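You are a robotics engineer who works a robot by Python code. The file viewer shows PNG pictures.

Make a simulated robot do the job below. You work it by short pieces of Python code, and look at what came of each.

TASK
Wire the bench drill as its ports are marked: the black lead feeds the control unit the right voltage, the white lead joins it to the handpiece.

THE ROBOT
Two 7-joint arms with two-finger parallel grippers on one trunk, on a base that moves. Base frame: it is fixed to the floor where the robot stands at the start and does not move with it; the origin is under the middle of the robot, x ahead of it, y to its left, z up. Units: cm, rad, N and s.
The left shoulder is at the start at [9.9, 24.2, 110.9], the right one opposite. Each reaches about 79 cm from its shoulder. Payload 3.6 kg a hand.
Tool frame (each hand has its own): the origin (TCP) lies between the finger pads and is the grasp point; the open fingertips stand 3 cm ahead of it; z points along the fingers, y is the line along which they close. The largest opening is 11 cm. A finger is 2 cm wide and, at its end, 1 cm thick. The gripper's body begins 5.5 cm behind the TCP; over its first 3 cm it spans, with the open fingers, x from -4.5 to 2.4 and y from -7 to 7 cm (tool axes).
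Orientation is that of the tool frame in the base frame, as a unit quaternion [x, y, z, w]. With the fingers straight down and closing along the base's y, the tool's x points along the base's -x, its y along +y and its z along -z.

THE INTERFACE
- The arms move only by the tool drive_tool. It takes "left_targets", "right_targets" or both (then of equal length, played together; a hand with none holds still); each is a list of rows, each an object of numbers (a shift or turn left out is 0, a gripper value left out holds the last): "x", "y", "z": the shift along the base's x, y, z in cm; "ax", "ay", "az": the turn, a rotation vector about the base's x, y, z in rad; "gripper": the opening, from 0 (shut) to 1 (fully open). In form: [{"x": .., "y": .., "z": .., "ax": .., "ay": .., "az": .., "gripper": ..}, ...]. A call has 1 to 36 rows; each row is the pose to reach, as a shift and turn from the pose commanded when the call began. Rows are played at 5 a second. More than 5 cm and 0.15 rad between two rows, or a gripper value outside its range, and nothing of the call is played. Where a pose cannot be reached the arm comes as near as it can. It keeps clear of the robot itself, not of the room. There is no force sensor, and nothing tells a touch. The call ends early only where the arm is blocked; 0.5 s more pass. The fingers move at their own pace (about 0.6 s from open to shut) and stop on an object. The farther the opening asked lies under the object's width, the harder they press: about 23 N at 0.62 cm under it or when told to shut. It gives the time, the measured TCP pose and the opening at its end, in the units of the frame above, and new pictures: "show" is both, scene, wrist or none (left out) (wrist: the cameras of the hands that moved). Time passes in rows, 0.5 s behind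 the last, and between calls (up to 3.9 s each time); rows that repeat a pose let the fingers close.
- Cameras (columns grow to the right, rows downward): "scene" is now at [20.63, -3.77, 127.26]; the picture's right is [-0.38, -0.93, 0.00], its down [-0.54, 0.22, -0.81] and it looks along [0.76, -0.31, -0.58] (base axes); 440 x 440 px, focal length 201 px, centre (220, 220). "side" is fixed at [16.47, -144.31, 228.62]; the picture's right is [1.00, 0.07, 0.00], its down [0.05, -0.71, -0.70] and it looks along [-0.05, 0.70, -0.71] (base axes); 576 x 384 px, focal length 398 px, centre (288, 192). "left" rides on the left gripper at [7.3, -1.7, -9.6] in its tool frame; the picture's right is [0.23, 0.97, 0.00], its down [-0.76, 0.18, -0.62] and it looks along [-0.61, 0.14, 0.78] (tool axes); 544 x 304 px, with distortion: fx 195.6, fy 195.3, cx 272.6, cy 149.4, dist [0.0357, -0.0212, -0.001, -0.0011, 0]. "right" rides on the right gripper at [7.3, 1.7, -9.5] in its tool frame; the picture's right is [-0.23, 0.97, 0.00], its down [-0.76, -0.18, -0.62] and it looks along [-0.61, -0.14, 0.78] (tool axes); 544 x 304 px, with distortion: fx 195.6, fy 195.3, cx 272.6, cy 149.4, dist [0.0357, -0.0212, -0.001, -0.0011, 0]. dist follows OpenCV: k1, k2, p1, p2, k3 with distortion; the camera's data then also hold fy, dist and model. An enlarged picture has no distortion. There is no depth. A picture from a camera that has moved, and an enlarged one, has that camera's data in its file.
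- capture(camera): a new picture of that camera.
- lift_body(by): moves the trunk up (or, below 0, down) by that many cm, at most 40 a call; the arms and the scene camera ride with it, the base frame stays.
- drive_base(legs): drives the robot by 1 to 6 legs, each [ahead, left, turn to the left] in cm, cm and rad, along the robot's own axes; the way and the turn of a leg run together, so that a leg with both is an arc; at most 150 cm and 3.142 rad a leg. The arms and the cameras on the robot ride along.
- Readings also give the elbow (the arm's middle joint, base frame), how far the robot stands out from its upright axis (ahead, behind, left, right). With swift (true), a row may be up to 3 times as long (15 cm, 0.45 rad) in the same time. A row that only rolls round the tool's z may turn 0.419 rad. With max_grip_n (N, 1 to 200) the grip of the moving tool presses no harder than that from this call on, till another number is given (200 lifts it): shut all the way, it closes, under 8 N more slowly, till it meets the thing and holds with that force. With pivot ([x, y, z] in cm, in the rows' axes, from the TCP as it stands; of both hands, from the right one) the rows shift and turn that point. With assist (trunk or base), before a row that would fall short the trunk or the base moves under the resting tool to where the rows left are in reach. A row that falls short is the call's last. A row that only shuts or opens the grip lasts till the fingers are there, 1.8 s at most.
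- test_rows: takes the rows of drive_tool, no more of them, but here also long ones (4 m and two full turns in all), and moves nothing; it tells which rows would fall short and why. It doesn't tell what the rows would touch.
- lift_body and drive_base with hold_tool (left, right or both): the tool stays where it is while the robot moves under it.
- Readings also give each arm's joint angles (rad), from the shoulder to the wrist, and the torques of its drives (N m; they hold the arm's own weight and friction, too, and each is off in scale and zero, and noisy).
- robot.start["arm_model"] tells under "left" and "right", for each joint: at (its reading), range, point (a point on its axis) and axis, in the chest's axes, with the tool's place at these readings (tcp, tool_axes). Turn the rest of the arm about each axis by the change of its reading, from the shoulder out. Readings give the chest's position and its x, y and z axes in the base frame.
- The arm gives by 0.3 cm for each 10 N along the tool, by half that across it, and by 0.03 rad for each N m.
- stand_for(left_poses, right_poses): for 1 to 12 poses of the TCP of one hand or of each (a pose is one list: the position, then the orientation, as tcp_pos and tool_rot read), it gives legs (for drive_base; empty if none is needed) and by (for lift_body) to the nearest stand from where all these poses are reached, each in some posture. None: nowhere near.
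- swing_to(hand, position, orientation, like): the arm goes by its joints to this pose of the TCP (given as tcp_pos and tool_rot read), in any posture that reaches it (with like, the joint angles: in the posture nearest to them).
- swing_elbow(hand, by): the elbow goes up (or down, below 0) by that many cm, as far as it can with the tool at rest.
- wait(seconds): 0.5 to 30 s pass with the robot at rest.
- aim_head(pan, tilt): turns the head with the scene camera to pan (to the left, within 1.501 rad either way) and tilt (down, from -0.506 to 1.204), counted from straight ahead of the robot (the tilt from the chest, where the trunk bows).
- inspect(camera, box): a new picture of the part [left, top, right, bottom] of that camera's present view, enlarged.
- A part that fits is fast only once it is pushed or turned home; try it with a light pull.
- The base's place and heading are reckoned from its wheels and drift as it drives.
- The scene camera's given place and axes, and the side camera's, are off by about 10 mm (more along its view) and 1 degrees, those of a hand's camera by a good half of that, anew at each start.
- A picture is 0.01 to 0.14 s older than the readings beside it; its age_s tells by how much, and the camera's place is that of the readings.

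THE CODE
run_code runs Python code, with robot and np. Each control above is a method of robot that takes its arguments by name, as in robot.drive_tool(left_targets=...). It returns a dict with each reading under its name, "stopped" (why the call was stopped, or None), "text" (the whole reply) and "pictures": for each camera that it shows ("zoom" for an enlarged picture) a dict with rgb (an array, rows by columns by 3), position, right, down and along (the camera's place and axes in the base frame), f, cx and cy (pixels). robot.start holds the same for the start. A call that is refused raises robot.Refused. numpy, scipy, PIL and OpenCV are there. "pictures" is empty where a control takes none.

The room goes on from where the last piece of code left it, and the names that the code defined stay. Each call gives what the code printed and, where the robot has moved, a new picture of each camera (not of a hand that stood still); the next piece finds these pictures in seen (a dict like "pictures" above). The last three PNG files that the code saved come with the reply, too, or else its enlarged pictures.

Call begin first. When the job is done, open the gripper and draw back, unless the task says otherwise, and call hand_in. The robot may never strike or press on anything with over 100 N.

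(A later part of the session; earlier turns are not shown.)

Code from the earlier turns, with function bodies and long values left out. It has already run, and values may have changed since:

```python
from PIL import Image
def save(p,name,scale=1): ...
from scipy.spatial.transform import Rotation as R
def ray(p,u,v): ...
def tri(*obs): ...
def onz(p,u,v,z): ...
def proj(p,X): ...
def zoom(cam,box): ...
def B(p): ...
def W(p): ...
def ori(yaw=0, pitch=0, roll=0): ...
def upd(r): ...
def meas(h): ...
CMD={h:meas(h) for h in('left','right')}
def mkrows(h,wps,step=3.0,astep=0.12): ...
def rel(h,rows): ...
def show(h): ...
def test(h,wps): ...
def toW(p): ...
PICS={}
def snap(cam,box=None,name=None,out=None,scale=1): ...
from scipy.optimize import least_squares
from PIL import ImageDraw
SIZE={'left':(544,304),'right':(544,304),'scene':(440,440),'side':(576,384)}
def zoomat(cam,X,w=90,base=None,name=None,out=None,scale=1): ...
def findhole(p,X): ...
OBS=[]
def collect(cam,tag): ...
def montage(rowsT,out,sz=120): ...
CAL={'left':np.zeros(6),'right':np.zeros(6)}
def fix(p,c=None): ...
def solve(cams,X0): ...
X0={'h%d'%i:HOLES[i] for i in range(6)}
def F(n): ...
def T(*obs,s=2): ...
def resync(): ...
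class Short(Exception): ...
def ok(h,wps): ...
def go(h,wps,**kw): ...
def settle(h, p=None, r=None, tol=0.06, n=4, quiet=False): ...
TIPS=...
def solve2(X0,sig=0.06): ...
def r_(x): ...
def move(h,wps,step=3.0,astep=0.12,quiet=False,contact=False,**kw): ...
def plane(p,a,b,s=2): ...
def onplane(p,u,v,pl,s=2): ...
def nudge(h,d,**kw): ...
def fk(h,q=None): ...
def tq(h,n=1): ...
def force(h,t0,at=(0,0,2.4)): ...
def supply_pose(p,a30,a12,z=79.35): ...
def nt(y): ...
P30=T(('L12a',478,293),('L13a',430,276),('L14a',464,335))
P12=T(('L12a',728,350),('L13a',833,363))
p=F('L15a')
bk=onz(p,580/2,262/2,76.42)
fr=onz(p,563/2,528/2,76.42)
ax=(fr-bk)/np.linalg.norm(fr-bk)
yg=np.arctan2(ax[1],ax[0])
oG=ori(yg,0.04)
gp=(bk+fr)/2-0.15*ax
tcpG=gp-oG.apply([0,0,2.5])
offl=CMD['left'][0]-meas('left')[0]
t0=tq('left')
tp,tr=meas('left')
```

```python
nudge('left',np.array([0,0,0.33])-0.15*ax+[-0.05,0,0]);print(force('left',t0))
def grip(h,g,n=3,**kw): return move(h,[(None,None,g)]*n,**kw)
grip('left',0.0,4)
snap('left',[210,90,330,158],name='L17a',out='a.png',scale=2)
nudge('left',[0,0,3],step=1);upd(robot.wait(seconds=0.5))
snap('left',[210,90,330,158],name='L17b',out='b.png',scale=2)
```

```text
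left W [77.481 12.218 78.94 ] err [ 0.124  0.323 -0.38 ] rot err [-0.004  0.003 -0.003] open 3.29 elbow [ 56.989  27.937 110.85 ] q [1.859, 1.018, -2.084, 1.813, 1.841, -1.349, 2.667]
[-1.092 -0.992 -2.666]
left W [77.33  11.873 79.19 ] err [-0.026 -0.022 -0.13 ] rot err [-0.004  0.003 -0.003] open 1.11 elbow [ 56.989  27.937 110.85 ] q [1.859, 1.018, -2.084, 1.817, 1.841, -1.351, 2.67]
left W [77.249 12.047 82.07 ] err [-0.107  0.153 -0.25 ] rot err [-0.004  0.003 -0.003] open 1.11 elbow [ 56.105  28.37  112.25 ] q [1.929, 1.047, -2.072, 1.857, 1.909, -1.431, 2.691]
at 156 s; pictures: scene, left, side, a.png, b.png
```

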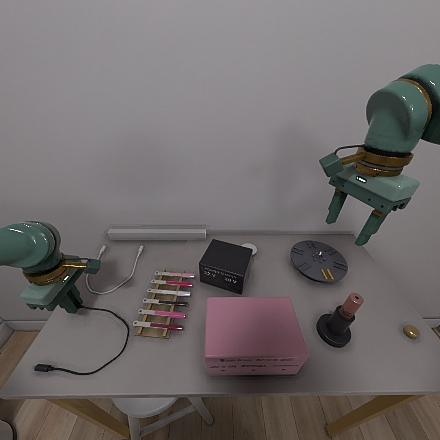

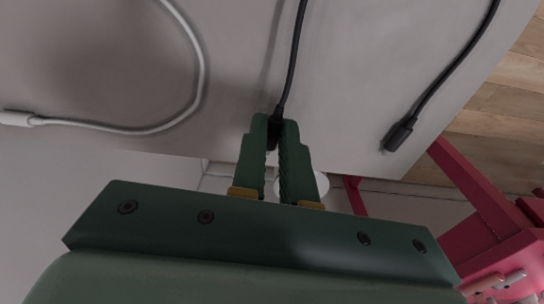

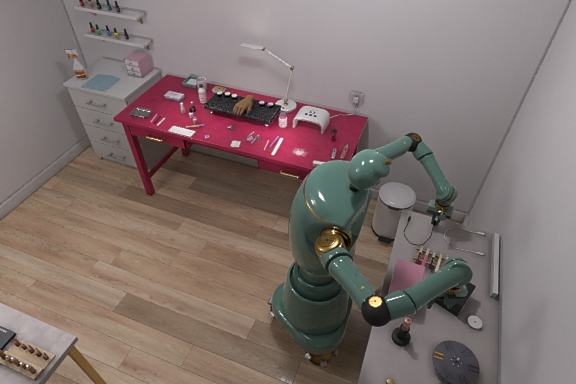

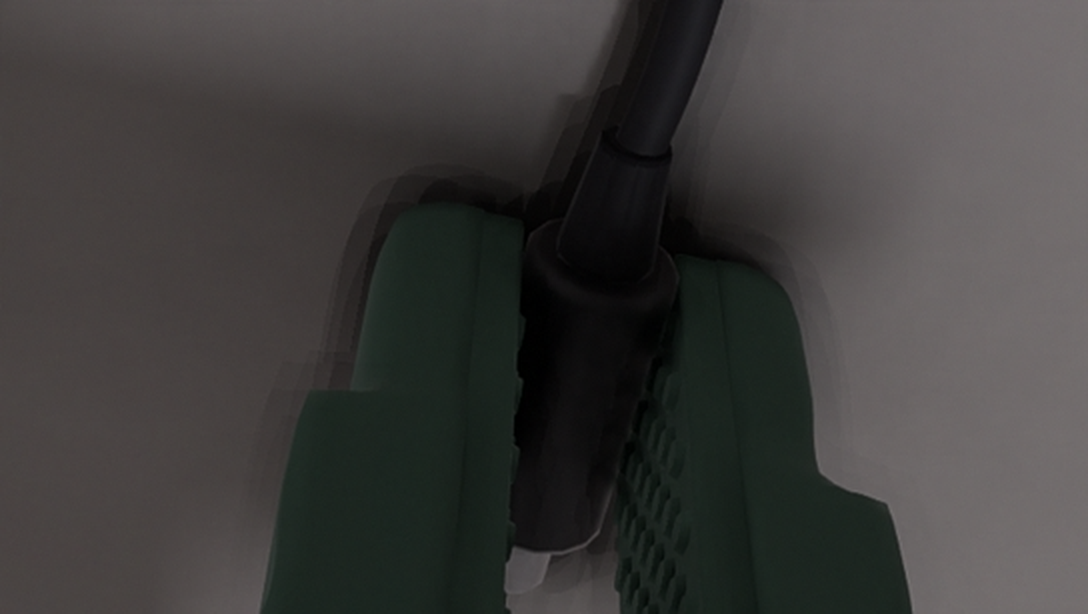

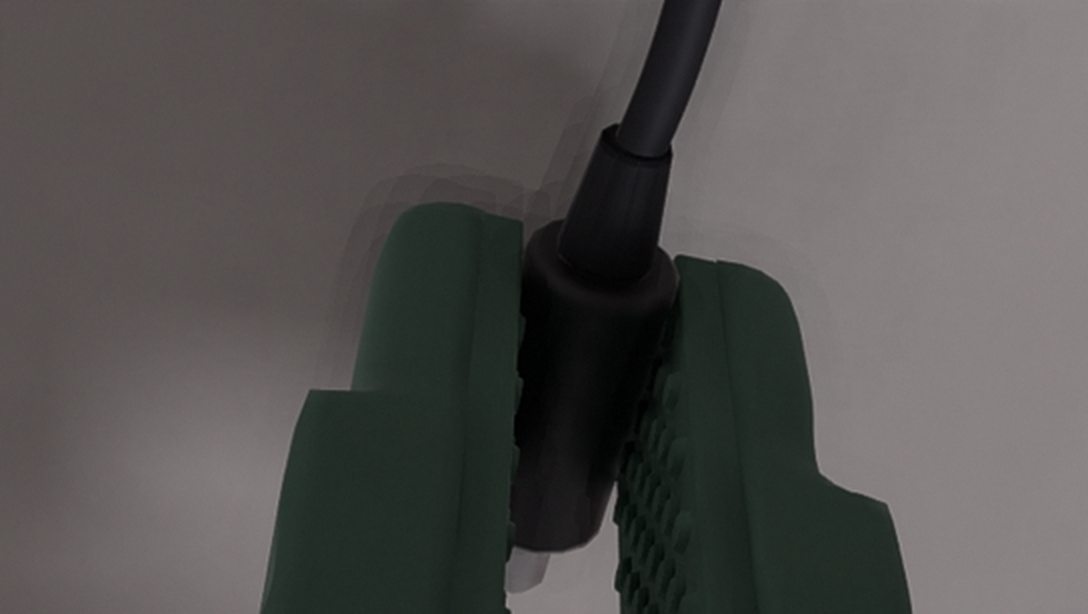

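```python
go('left',[((76,9,94),ori(1.2,0.04)),((74,2,102),ori(0.6,0.04))],step=2,astep=0.1);upd(robot.wait(seconds=0.5))
snap('scene',[0,220,220,440],out='a.png',scale=2)
snap('side',[370,180,490,290],out='b.png',scale=2)
```

```text
left W [ 73.884   2.183 101.86 ] err [-0.116  0.183 -0.14 ] rot err [-0.001  0.001 -0.003] open 1.11 elbow [ 57.111  25.485 121.02 ] q [2.34, 0.92, -1.89, 2.066, 2.463, -1.859, 2.271]
at 160 s; pictures: scene, left, side, a.png, b.png
```

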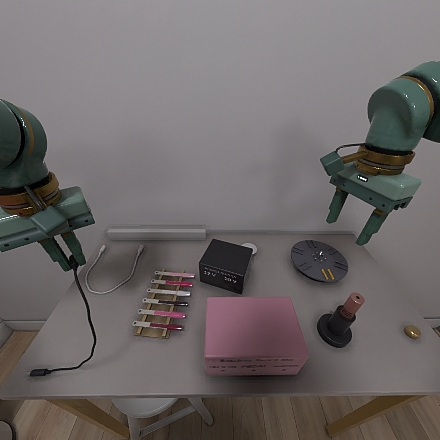

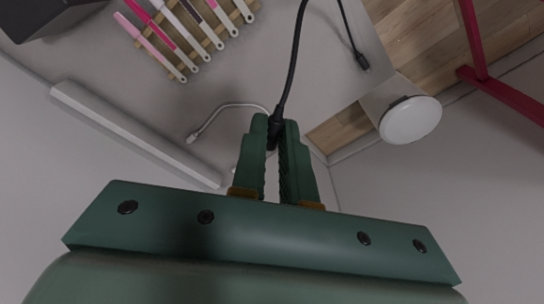

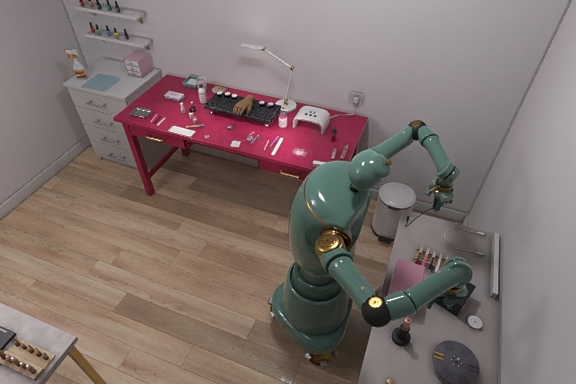

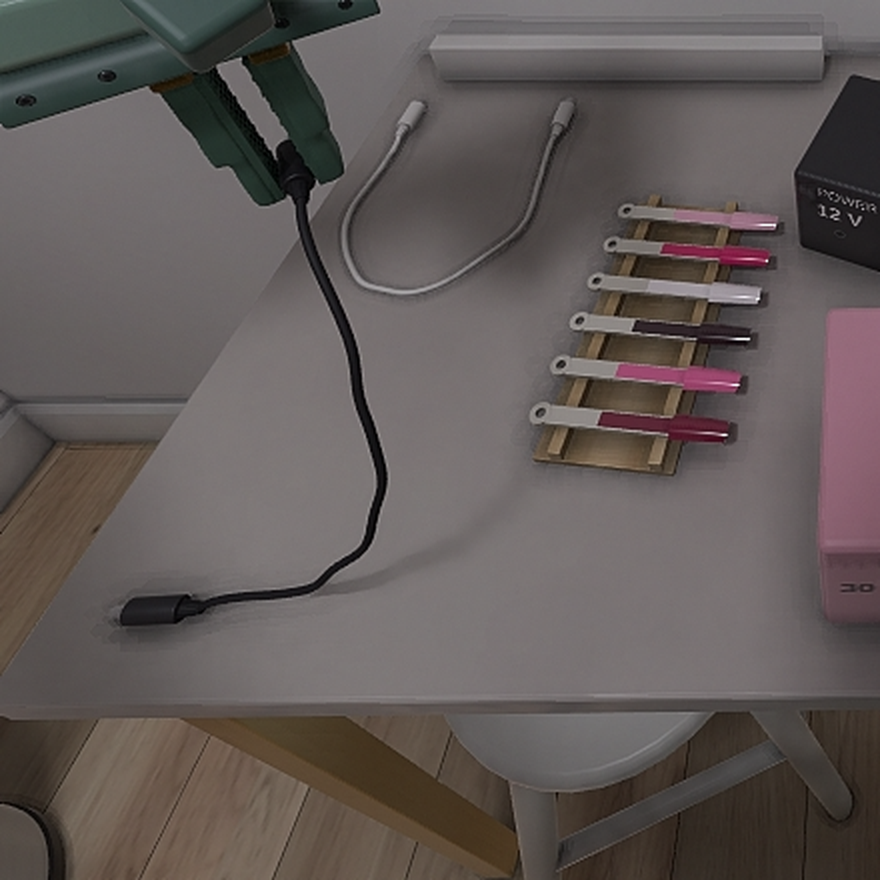

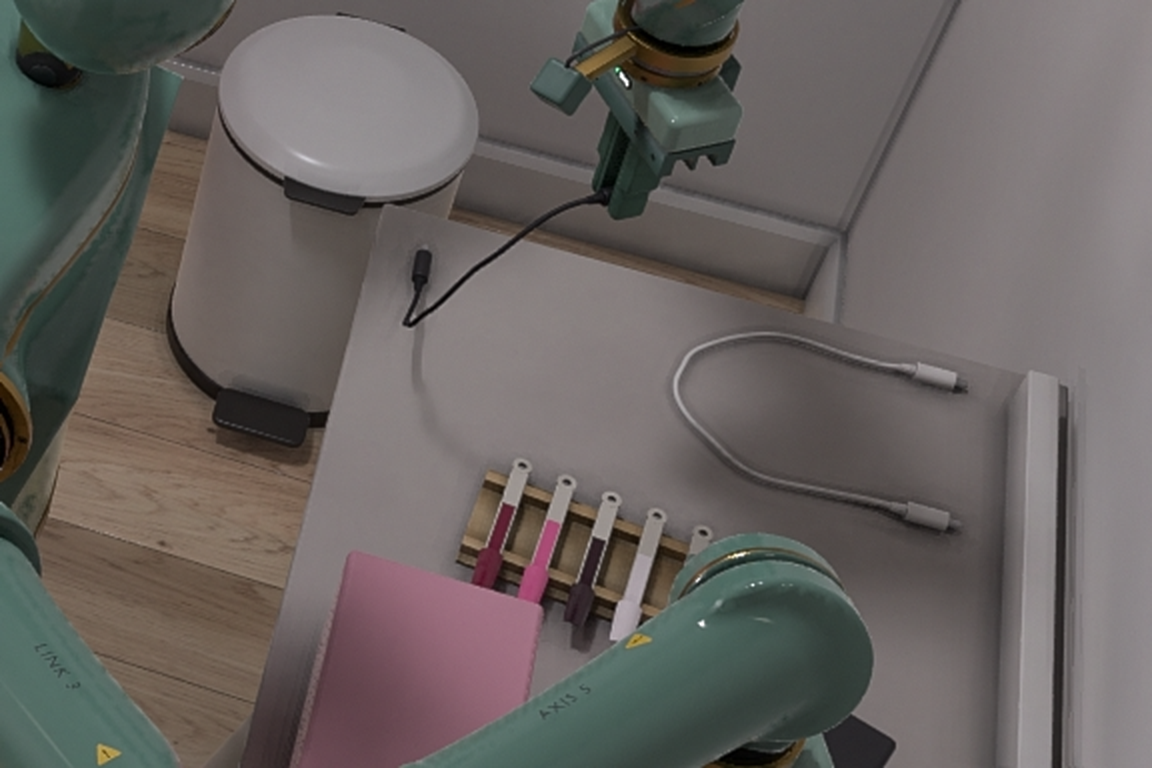

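```python
go('left',[((75,-8,100),ori(-0.1,0.04)),((77,-19,96),ori(-0.6,0.04))],step=1.5,astep=0.08);upd(robot.wait(seconds=0.5))
snap('scene',[60,220,280,440],out='a.png',scale=2)
snap('side',[370,190,490,300],out='b.png',scale=2)
```

```text
left W [ 77.061 -18.889  95.54 ] err [ 0.061  0.111 -0.46 ] rot err [ 0.003 -0.002 -0.005] open 1.11 elbow [ 69.087   9.024 115.19 ] q [1.925, 0.311, -1.623, 1.737, 2.241, -1.831, 1.391]
at 165 s; pictures: scene, left, side, a.png, b.png
```

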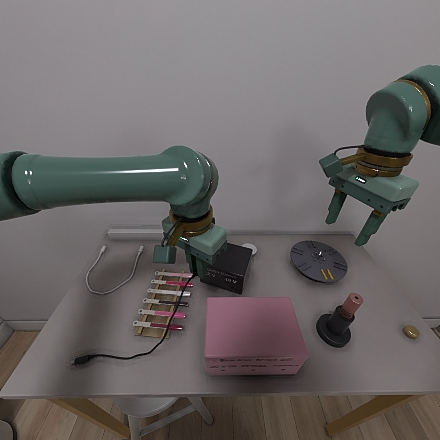

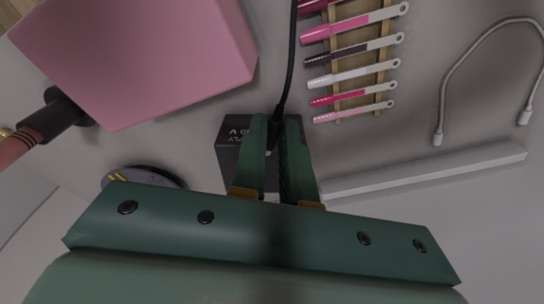

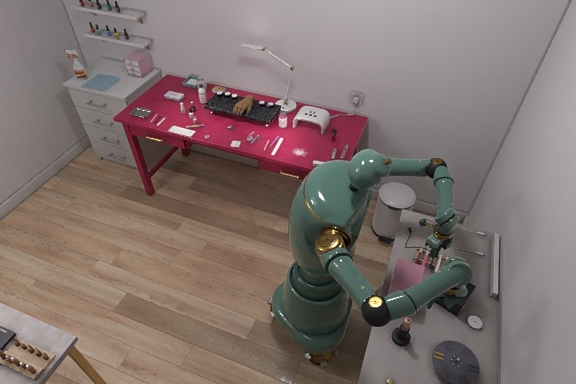

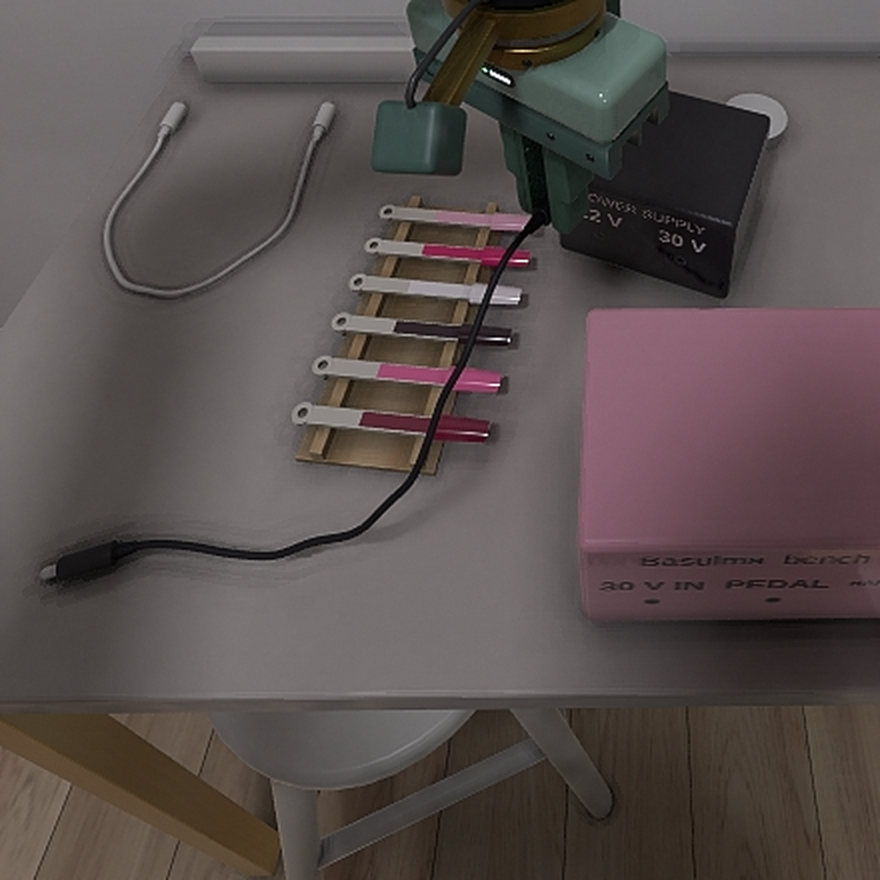

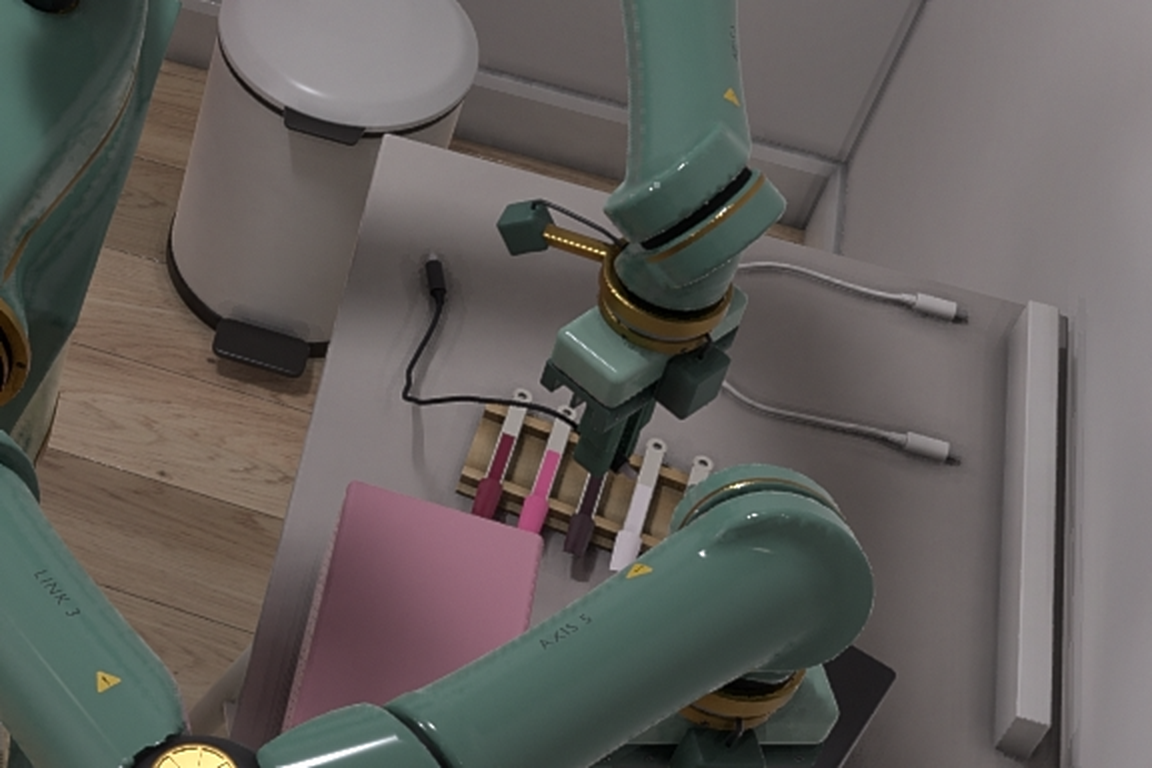

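```python
YS=-0.358;nS,tS=nt(YS);P30=np.array([83.38,-26.6,79.2])
oI=ori(YS,0.04)
go('left',[((80.5,-24,92),ori(-0.45,0.04))],step=1.5,astep=0.08)
wp=[((74,-50,106),ori(-1.6,0),1.0)]+[((74,-50,106),ori(y,0)) for y in(-2.6,-3.6,-4.6)]
go('right',wp,astep=0.3)
go('right',[((73,-42,98),ori(-5.2,0.3))]);upd(robot.wait(seconds=0.5))
snap('right',name='R5',out='c.png',scale=2)
tp,tr=meas('left')
zoomat('right',tp+tr.apply([-0.5,0,2.5]),90,name='R5a',out='a.png',scale=2)
snap('left',[210,95,330,163],name='L18',out='b.png',scale=2)
```

```text
left W [ 80.433 -24.101  91.64 ] err [-0.067 -0.101 -0.36 ] rot err [ 0.003  0.003 -0.005] open 1.11 elbow [ 69.982   3.559 112.9  ] q [1.847, 0.117, -1.662, 1.457, 2.157, -1.772, 1.428]
TEST right hand would fall short: row 13, 14 (row 13: joint 7 at its end (1 is at the shoulder); short by 0.1 cm and 1.798 rad; another posture of the arm reaches the last pose; with assist the robot looks for a place from which the rows are in reach)
Traceback (most recent call last):
  File "code41", line 6, in <module>
    go('right',wp,astep=0.3)
    ~~^^^^^^^^^^^^^^^^^^^^^^
  File "code22", line 12, in go
    if not ok(h,wps): raise Short('test failed')
                      ^^^^^^^^^^^^^^^^^^^^^^^^^^
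Short: test failed
at 171 s; pictures: scene, left, side
```

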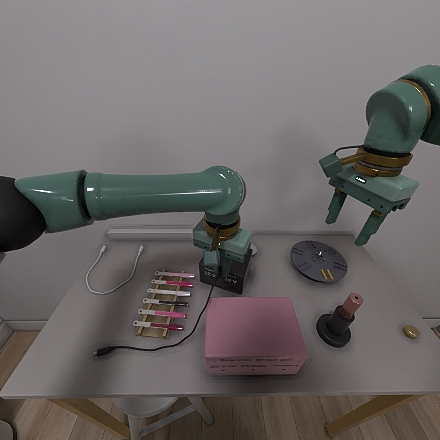

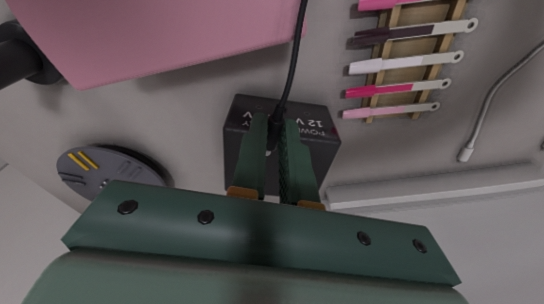

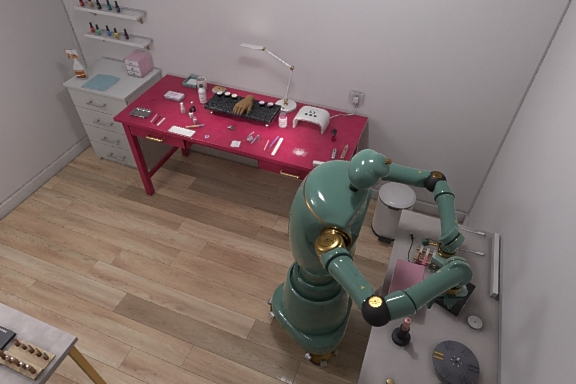

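```python
go('right',[((74,-50,106),ori(-1.6,0),1.0)])
for y in(-3.1,-4.6): go('right',[((74,-50,106),ori(y,0))],astep=0.3)
go('right',[((73,-42,98),ori(-5.2,0.3))]);upd(robot.wait(seconds=0.5))
snap('right',name='R5',out='c.png',scale=2)
tp,tr=meas('left')
zoomat('right',tp+tr.apply([-0.5,0,2.5]),90,name='R5a',out='a.png',scale=2)
snap('left',[210,95,330,163],name='L18',out='b.png',scale=2)
```

```text
right W [ 73.951 -50.302 105.7  ] err [-0.049 -0.302 -0.3  ] rot err [ 0.002 -0.007 -0.002] open 11.0 elbow [ 55.319 -71.518 117.82 ] q [2.183, 1.066, -1.595, 1.988, -2.058, 2.224, -1.375]
right W [ 73.995 -50.31  105.8  ] err [-0.005 -0.31  -0.2  ] rot err [ 0.003  0.005 -0.002] open 11.0 elbow [ 56.313 -71.575 115.59 ] q [2.035, 1.056, -1.41, 1.977, -2.185, 2.363, 0.056]
right W [ 74.036 -50.309 105.71 ] err [ 0.036 -0.309 -0.29 ] rot err [-0.003 -0.001  0.001] open 11.0 elbow [ 57.377 -71.113 114.19 ] q [1.895, 1.035, -1.241, 1.976, -2.34, 2.51, 1.463]
right W [ 72.962 -42.231  97.86 ] err [-0.038 -0.231 -0.14 ] rot err [-0.003 -0.001  0.001] open 11.0 elbow [ 57.598 -70.435 103.91 ] q [1.337, 0.969, -0.84, 2.227, -2.313, 2.098, 2.505]
at 181 s; pictures: scene, right, side, c.png, a.png, b.png
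```

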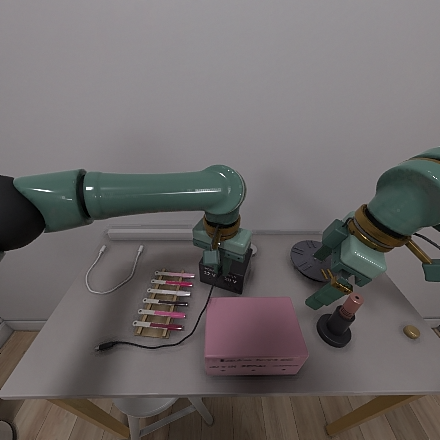

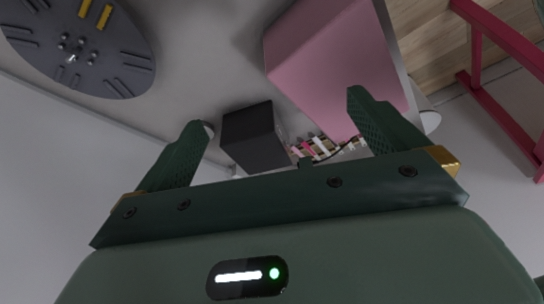

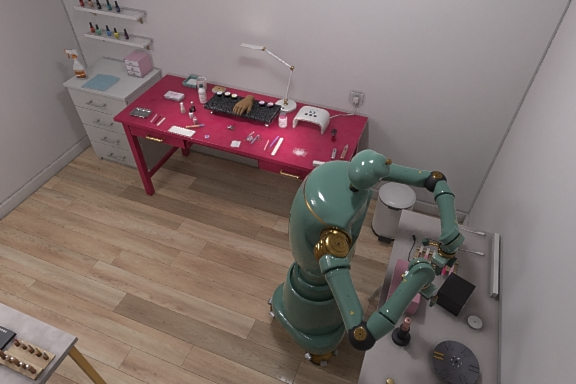

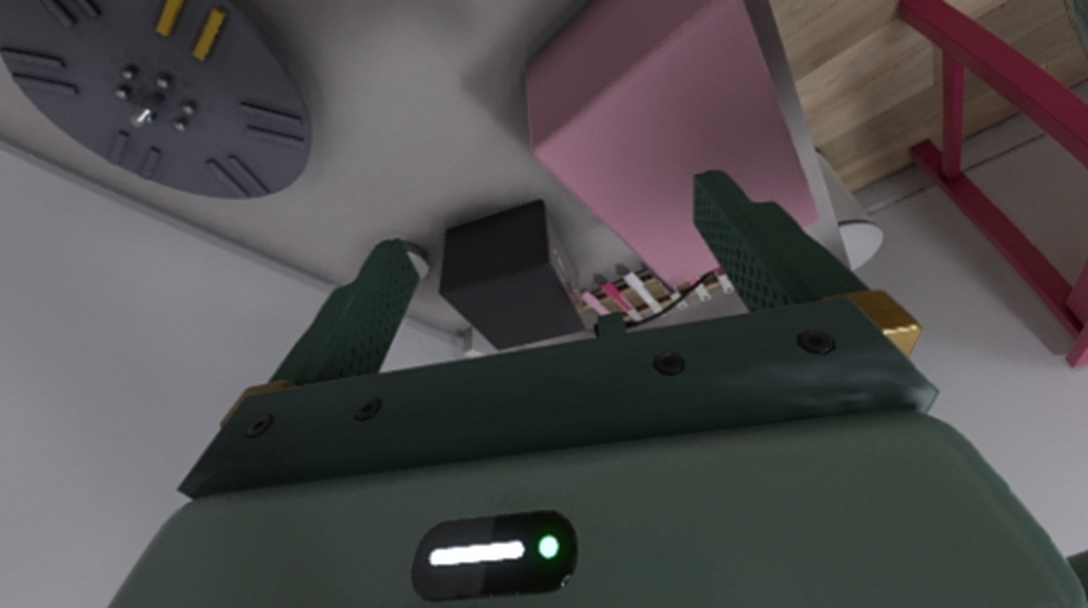

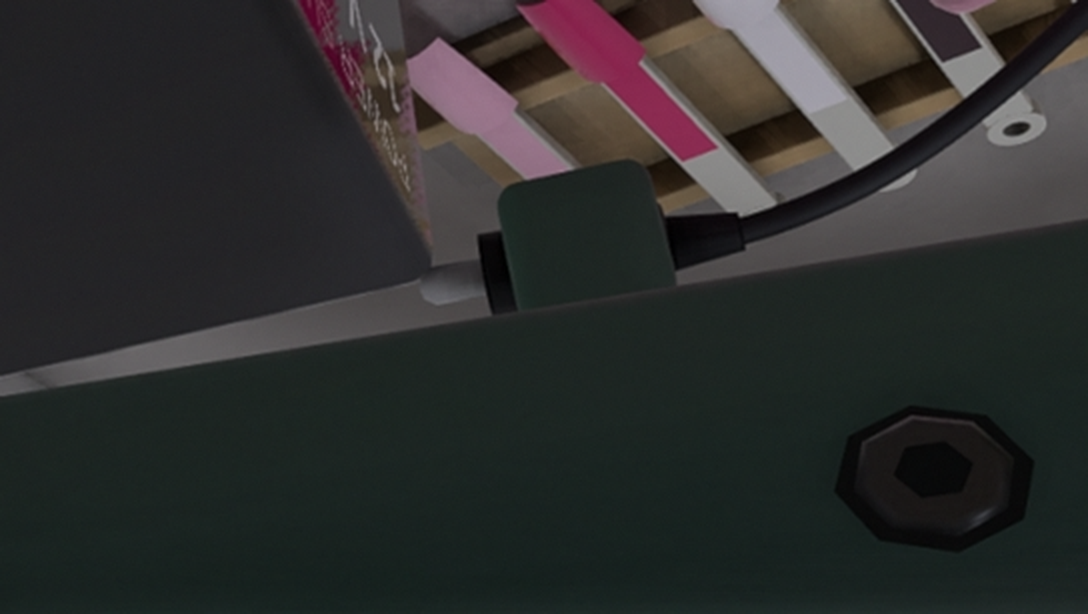

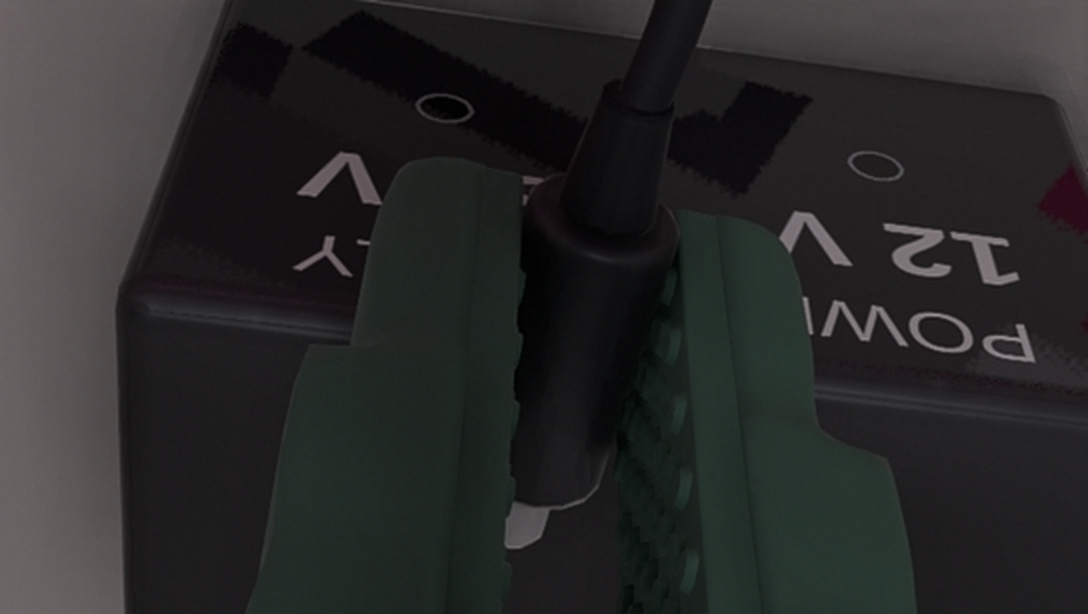

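```python
tp,tr=meas('left');toT=lambda X:tr.inv().apply(X-tp)
ply=(tp,tr.apply([0,1,0]))
for n,(u,v) in dict(tip=(420,289),front=(486,277),relief=(742,231)).items(): print(n,toT(onplane(F('R5a'),u,v,ply)))
a=T(('R5a',420,289),('L18',520,538));b=T(('R5a',742,231),('L18',640,97));print(toT(a[0]),a[1],toT(b[0]),b[1])
for z in(2.45,2.55,2.65):
    plz=(tp+tr.apply([0,0,z]),tr.apply([0.04,0,1]))
    print(z,[toT(onplane(F('L18'),u,v,plz)) for u,v in[(640,97),(602,221),(550,470),(520,538)]])
print('30V',T(('L12a',478,293),('L13a',430,276),('L14a',464,335),('L18',444,108)))
```

```text
tip [-2.12  -0.     2.575]
front [-1.18  -0.     2.539]
relief [2.386 0.    2.391]
[-2.136  0.091  2.616] [0.01, 0.01] [ 2.336 -0.025  2.343] [0.06, 0.06]
2.45 [array([ 2.271, -0.002,  2.359]), array([ 1.206, -0.012,  2.402]), array([-1.269,  0.162,  2.501]), array([-2.085,  0.084,  2.533])]
2.55 [array([2.224, 0.013, 2.461]), array([1.149, 0.003, 2.504]), array([-1.346,  0.179,  2.604]), array([-2.17 ,  0.099,  2.637])]
2.65 [array([2.177, 0.028, 2.563]), array([1.093, 0.018, 2.606]), array([-1.424,  0.195,  2.707]), array([-2.255,  0.115,  2.74 ])]
30V (array([ 83.331, -26.595,  79.228]), [0.07, 0.05, 0.06, 0.05])
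at 181 s; pictures: none, as the robot has not moved
```

```python
PIN=np.array([-2.14,0.06,2.6]);P30=np.array([83.35,-26.6,79.21])
oI=ori(YS-0.01,0.048)
def tcp_for(tip,o,pin): return np.array(tip)-o.apply(pin)
offl=CMD['left'][0]-meas('left')[0]
go('left',[((80,-20,90),ori(-0.4,0.048)),((80,-20,83),ori(-0.4,0.048))],step=1.5)
snap('scene',[90,220,270,400],out='c.png',scale=2)
tgt=tcp_for(P30-1.0*nS,oI,PIN)
go('left',[(tgt+offl,oI)],step=1.0)
settle('left',tgt,oI);t0=tq('left')
snap('left',[210,95,330,163],name='L19',out='b.png',scale=2)
zoomat('right',P30,90,name='R6a',out='a.png',scale=2)
```

```text
left W [ 79.931 -19.895  82.62 ] err [-0.069  0.105 -0.38 ] rot err [ 0.004  0.005 -0.003] open 1.11 elbow [ 69.178   7.115 107.18 ] q [1.684, 0.234, -1.726, 1.55, 1.918, -1.63, 1.419]
left W [ 80.406 -25.274  81.81 ] err [ 0.052  0.137 -0.214] rot err [-0.001  0.003 -0.002] open 1.11 elbow [ 69.603   1.764 106.17 ] q [1.656, 0.059, -1.726, 1.365, 1.915, -1.621, 1.443]
settled [ 80.262 -25.534  81.73 ] err [-0.019 -0.042  0.026] [-0.001  0.002 -0.001] cmd off [ 0.057 -0.098  0.39 ]
at 189 s; pictures: scene, left, side, c.png, b.png, a.png
```

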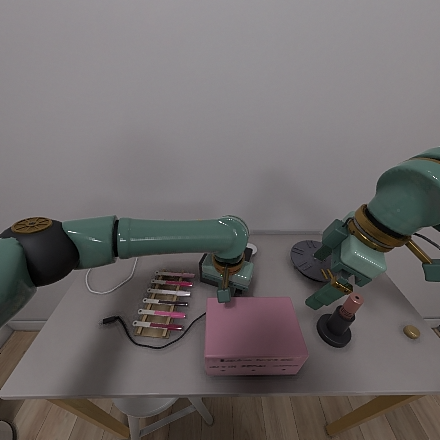

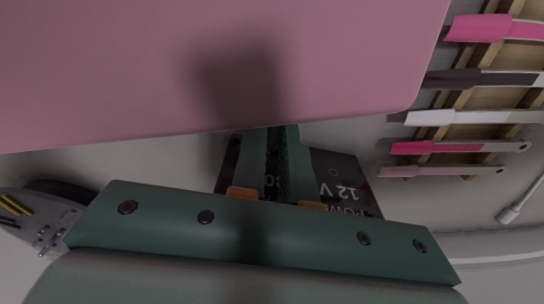

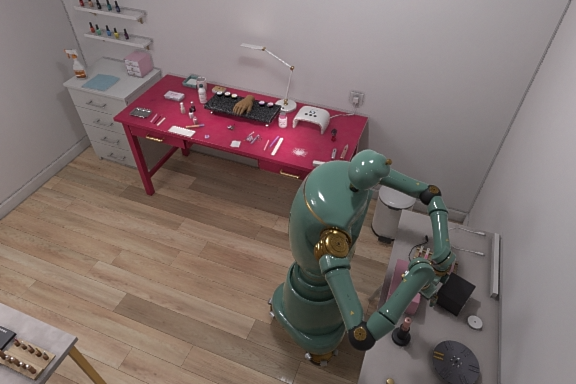

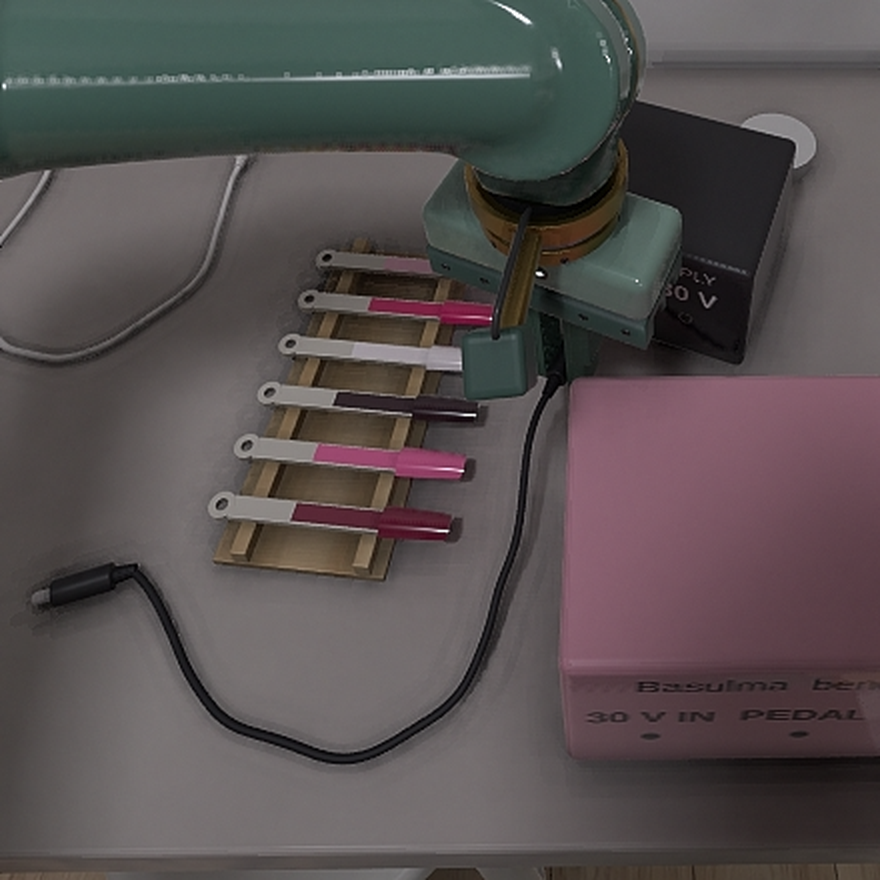

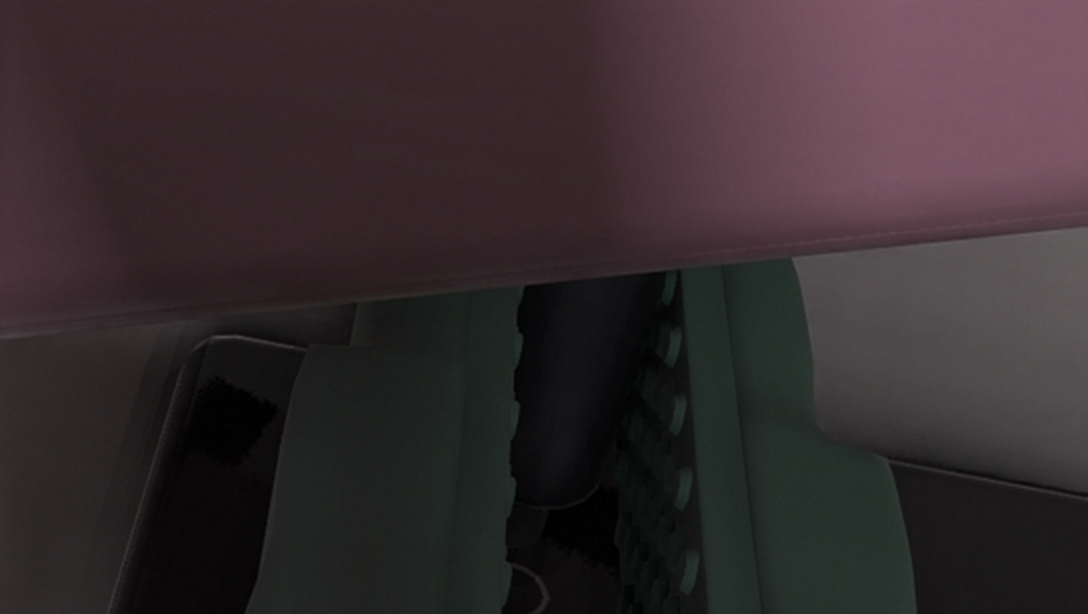

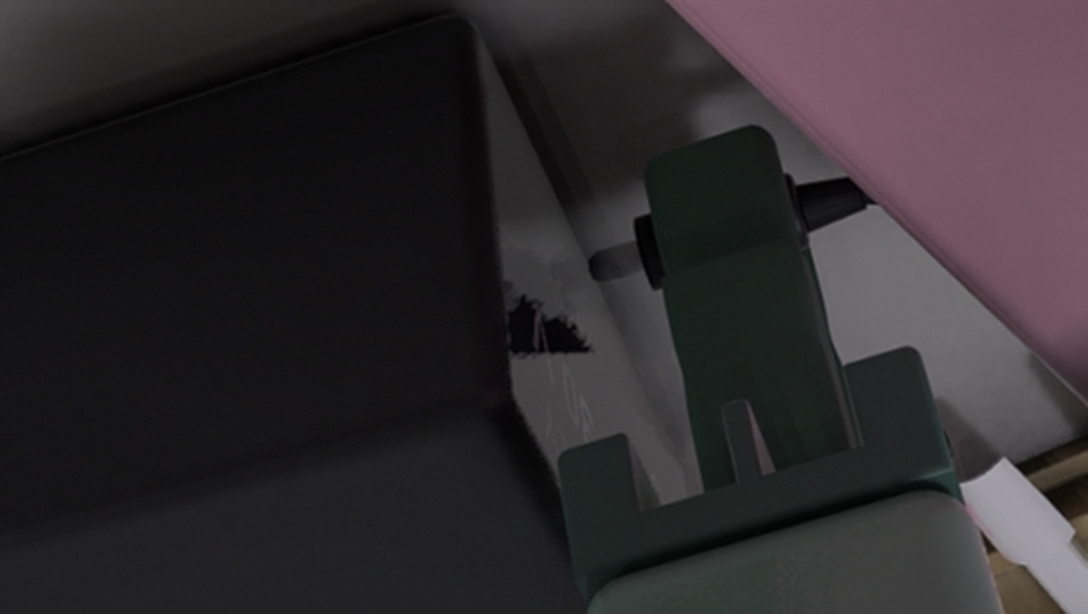

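```python
def annot(p,marks,out,scale=2,gain=1.0,gamma=1.0):
    a=np.asarray(p['rgb']).astype(float)/255
    a=np.clip(a*gain,0,1)**gamma
    im=Image.fromarray((a*255).astype(np.uint8));im=im.resize((im.width*scale,im.height*scale),Image.LANCZOS);d=ImageDraw.Draw(im)
    q=fix(p)
    for X,c in marks:
        X=np.array(X)
        if X.ndim==1:
            u,v=proj(q,X)*scale;d.line([u-5,v,u+5,v],fill=c);d.line([u,v-5,u,v+5],fill=c)
        else:
            for x in X:
                u,v=proj(q,x)*scale;d.ellipse([u-1,v-1,u+1,v+1],fill=c)
    im.save(out)
def circle(C,n,r,k=20):
    n=np.array(n,float);a=np.cross(n,[0,0,1.]) if abs(n[2])<0.9 else np.cross(n,[1.,0,0]);a/=np.linalg.norm(a);b=np.cross(n,a)
    return np.array([C+r*(np.cos(t)*a+np.sin(t)*b) for t in np.linspace(0,2*np.pi,k,endpoint=False)])
def tipW(h,pin):
    tp,tr=meas(h);return tp+tr.apply(pin)
tip=tipW('left',PIN);hit=tip+nS*((P30-tip)@nS);print(tip,hit-P30,(P30-tip)@nS)
p=snap('left',[235,135,305,174],name='L20')
annot(p,[(circle(P30,nS,0.37),'red'),(tip,'lime'),(hit,'yellow'),(circle(tip-0.94*nS,nS,0.6),'cyan')],'a.png',gain=3)
annot(PICS['R6a'],[(circle(P30,nS,0.37,10),'red'),(tip,'lime')],'b.png',gain=2.5)
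```

```text
[ 82.39  -26.296  79.233] [-0.018 -0.048  0.023] 1.0060698688075913
at 189 s; pictures: a.png, b.png
```

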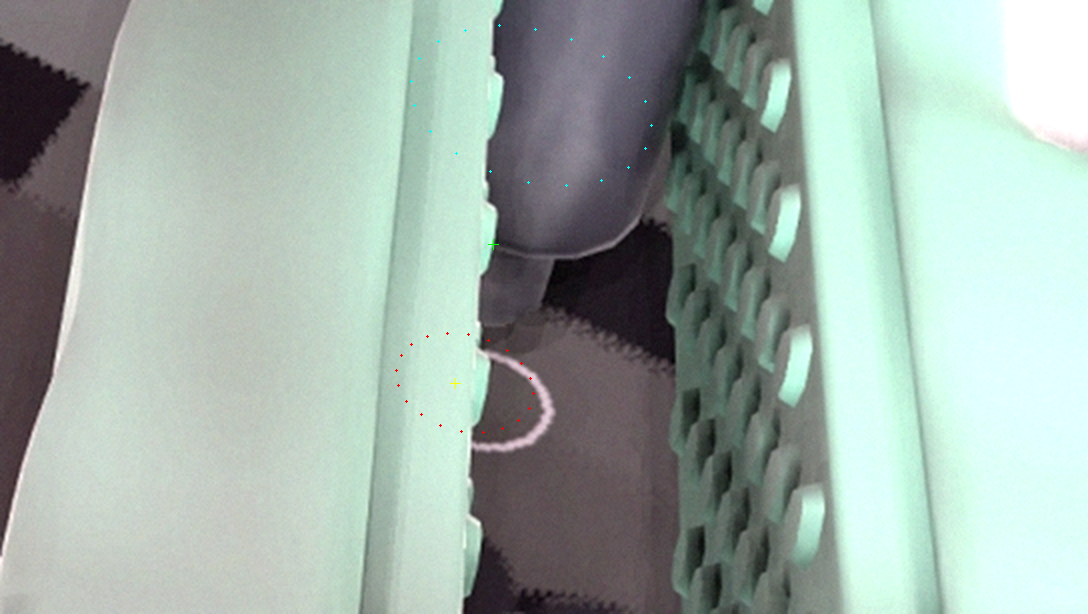

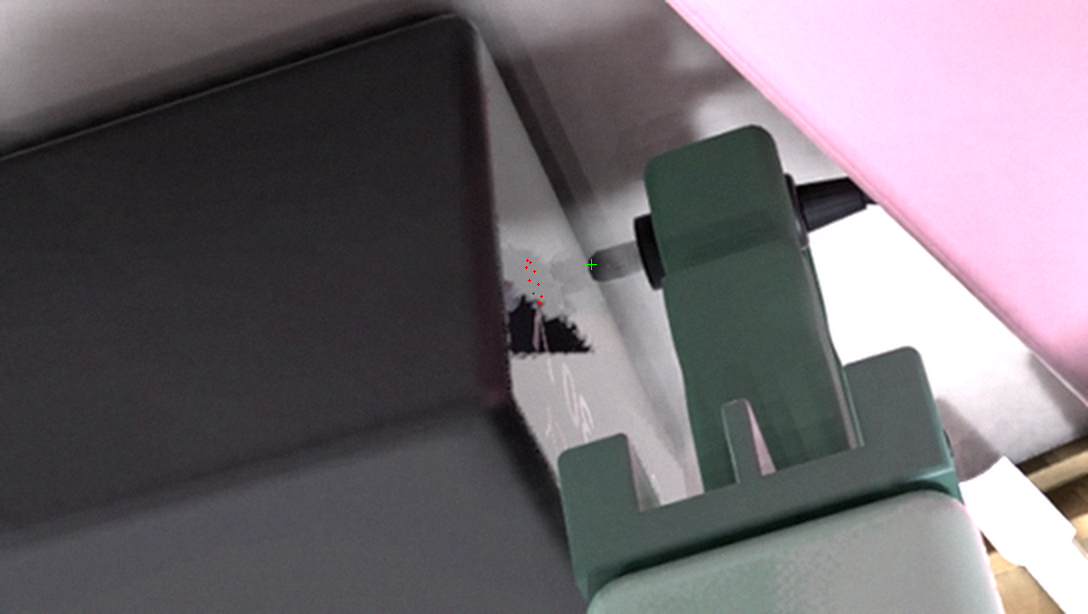

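```python
for n in('fa','L17b','L18','L19','L20'):
    p=PICS[n];tp,tr=p['tool'];print(n,tr.inv().apply(p['position']-tp),tr.inv().apply(p['along']),tr.inv().apply(p['right']),p['f'],p['cx'],p['cy'],2*proj(fix(p),tp+tr.apply(PIN)),p['age_s'])
print(meas('left')[0])
r=robot.inspect(camera='left',box=[235,135,305,174]);print(r.keys(),r['text'])
```

```text
fa [ 7.302 -1.673 -9.571] [-0.607  0.142  0.782] [0.228 0.974 0.   ] 1180.2 734.7 416.5 [1410.405  876.758] 0.049
L17b [ 7.233 -1.748 -9.597] [-0.607  0.141  0.782] [0.228 0.974 0.001] 884.8 283.2 268.0 [533.402 563.096] 0.046
L18 [ 7.365 -1.624 -9.463] [-0.607  0.141  0.782] [0.229 0.973 0.002] 884.8 283.2 245.5 [516.272 537.469] 0.037
L19 [ 7.092 -1.562 -9.64 ] [-0.606  0.142  0.783] [ 0.228  0.974 -0.001] 884.8 283.2 245.5 [514.089 500.872] 0.03
L20 [ 7.092 -1.562 -9.64 ] [-0.606  0.142  0.783] [ 0.228  0.974 -0.001] 1522.6 291.7 113.7 [493.381 244.388] 0.03
[ 80.262 -25.534  81.73 ]
dict_keys(['stopped', 'text', '7.78 times; it has an f, cx and cy of its own', 'pictures']) 7.78 times; it has an f, cx and cy of its own
at 189 s; pictures: 410_zoom.png
```

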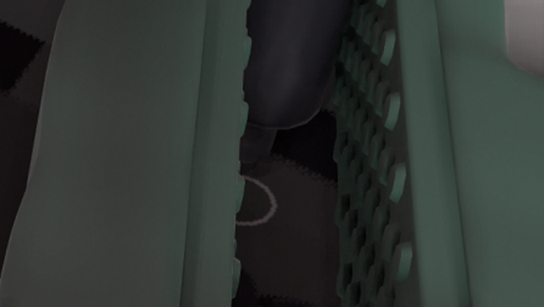

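```python
NOM={}
for h in('left','right'):
    L=[p for p in list(PICS.values())+[o[3] for o in OBS] if p.get('cam')==h and 'tool' in p]
    U=np.unique(np.round([p['tool'][1].inv().apply(p['position']-p['tool'][0]) for p in L],3),axis=0);print(h,len(U),U.mean(0),U.std(0))
NOM={'left':np.array([7.27,-1.7,-9.56]),'right':np.array([7.27,1.7,-9.54])}
def fix(p,c=None):
    if p['cam'] not in('left','right') or p.get('fixed'): return p
    if c is None: c=CAL[p['cam']]
    tp,tr=p['tool'];q=dict(p)
    tp2=(tp+p['position']-tr.apply(NOM[p['cam']]))/2
    dR=R.from_rotvec(tr.apply(c[:3]))
    for k in('right','down','along'): q[k]=dR.apply(p[k])
    q['position']=tp2+tr.apply(NOM[p['cam']]+c[3:]);q['tool']=(tp2,tr);q['fixed']=True
    return q
def solve2(X0,sig=0.05):
    cams=['left','right'];names=sorted({o[2] for o in OBS})
    def res(x,raw=False):
        cs={c:x[6*i:6*i+6] for i,c in enumerate(cams)};Xs=x[12:].reshape(-1,3);out=[];o2=[]
        for cam,tag,n,p,u,v in OBS:
            q=fix(p,cs[cam]);X=Xs[names.index(n)]
            out+=list((proj(q,X)-[u,v])/p['f']*np.linalg.norm(X-q['position'])/0.12)
        for nm,u,v,Xt in TIPS:
            p=PICS[nm];q=fix(p,cs[p['cam']]);X=q['tool'][0]+q['tool'][1].apply(Xt)
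            o2+=list((proj(q,X)-[u/2,v/2])/p['f']*np.linalg.norm(X-q['position'])/sig)
        if raw: return np.array(out)*0.12,np.array(o2)*sig
        out+=o2
        for c in cams: out+=list(cs[c][:3]/0.012)+list(cs[c][3:]/0.5)
        return np.array(out)
    s=least_squares(res,np.concatenate([np.zeros(12)]+[X0[n] for n in names]),loss='soft_l1')
    e,e2=res(s.x,True);print('rms',np.sqrt((e**2).mean()),'tips',e2)
    for i,c in enumerate(cams): CAL[c]=s.x[6*i:6*i+6];print(c,np.round(CAL[c],4).tolist())
    return dict(zip(names,s.x[12:].reshape(-1,3))),e
XS,e=solve2(X0)
print('30V',T(('L12a',478,293),('L13a',430,276),('L14a',464,335),('L18',444,108),('L20',484,399)))
q=F('L20');tp,tr=q['tool'];toT=lambda X:tr.inv().apply(X-tp)
print('tool',tp)
for z in(2.4,2.5,2.6):
    q8=F('L18');t8,r8=q8['tool'];plz=(t8+r8.apply([0,0,z]),r8.apply([0.045,0,1]))
    print(z,[r8.inv().apply(onplane(q8,u,v,plz)-t8) for u,v in[(640,97),(602,221),(520,538)]])
print('port in tool',toT(onplane(q,484,399,(P30,nS))))
```

```text
left 32 [ 7.209 -1.642 -9.564] [0.098 0.096 0.075]
right 13 [ 7.312  1.74  -9.568] [0.092 0.105 0.072]
rms 0.04797867819281697 tips [-0.007 -0.014  0.002  0.014 -0.007  0.006 -0.024  0.057  0.004 -0.03   0.045  0.034  0.015 -0.04   0.011  0.007]
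left [0.0081, -0.0, -0.0032, 0.3498, -0.0479, 0.1315]
right [-0.003, 0.0054, -0.0043, -0.2473, -0.1076, -0.8145]
30V (array([ 83.25 , -26.536,  79.312]), [0.04, 0.01, 0.08, 0.09, 0.05])
tool [ 80.368 -25.5    81.774]
2.4 [array([ 2.188, -0.03 ,  2.302]), array([ 1.112, -0.04 ,  2.35 ]), array([-2.219,  0.058,  2.5  ])]
2.5 [array([ 2.14 , -0.015,  2.404]), array([ 1.055, -0.025,  2.453]), array([-2.305,  0.074,  2.604])]
2.6 [array([ 2.093, -0.   ,  2.506]), array([ 0.999, -0.01 ,  2.555]), array([-2.39 ,  0.09 ,  2.708])]
port in tool [-3.051  0.148  2.753]
at 189 s; pictures: none, as the robot has not moved
```

```python
def pic(cam,box,gain=3):
    p=snap(cam,box);a=np.clip(np.asarray(p['rgb']).astype(float)*gain,0,255).astype(np.uint8);return Image.fromarray(a)
def sheet(ims,out,cols=2):
    w,h=ims[0].size;rows=(len(ims)+cols-1)//cols;M=Image.new('RGB',(w*cols,h*rows))
    for i,im in enumerate(ims): M.paste(im,((i%cols)*w,(i//cols)*h))
    M.save(out)
def boxat(cam,X,w):
    u,v=proj(fix(snap(cam)),X);Wd,Ht=SIZE[cam];h=w*Ht/Wd
    u=min(max(u,w/2),Wd-w/2);v=min(max(v,h/2),Ht-h/2);return [u-w/2,v-h/2,u+w/2,v+h/2]
bR=boxat('right',P30-0.8*nS,50);bL=[240,140,300,174]
nudge('left',[0,0,-0.12],quiet=True)
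ims=[]
for i in range(4):
    nudge('left',0.25*nS,quiet=True);f=force('left',t0);print(meas('left')[0],'F n,t,z',np.array([f@nS,f@tS,f[2]]))
    ims+=[pic('left',bL),pic('right',bR,2.2)]
    if f@nS>3: break
sheet(ims,'a.png')
```

```text
[ 80.413 -25.552  81.75 ] F n,t,z [ 0.919 -0.367 -0.68 ]
[ 80.6   -25.624  81.77 ] F n,t,z [ 1.456 -0.493 -2.222]
[ 80.857 -25.831  81.66 ] F n,t,z [ 0.625  0.087 -0.321]
[ 80.973 -25.87   81.78 ] F n,t,z [ 3.644 -1.455 -1.011]
at 193 s; pictures: scene, left, side, a.png
```

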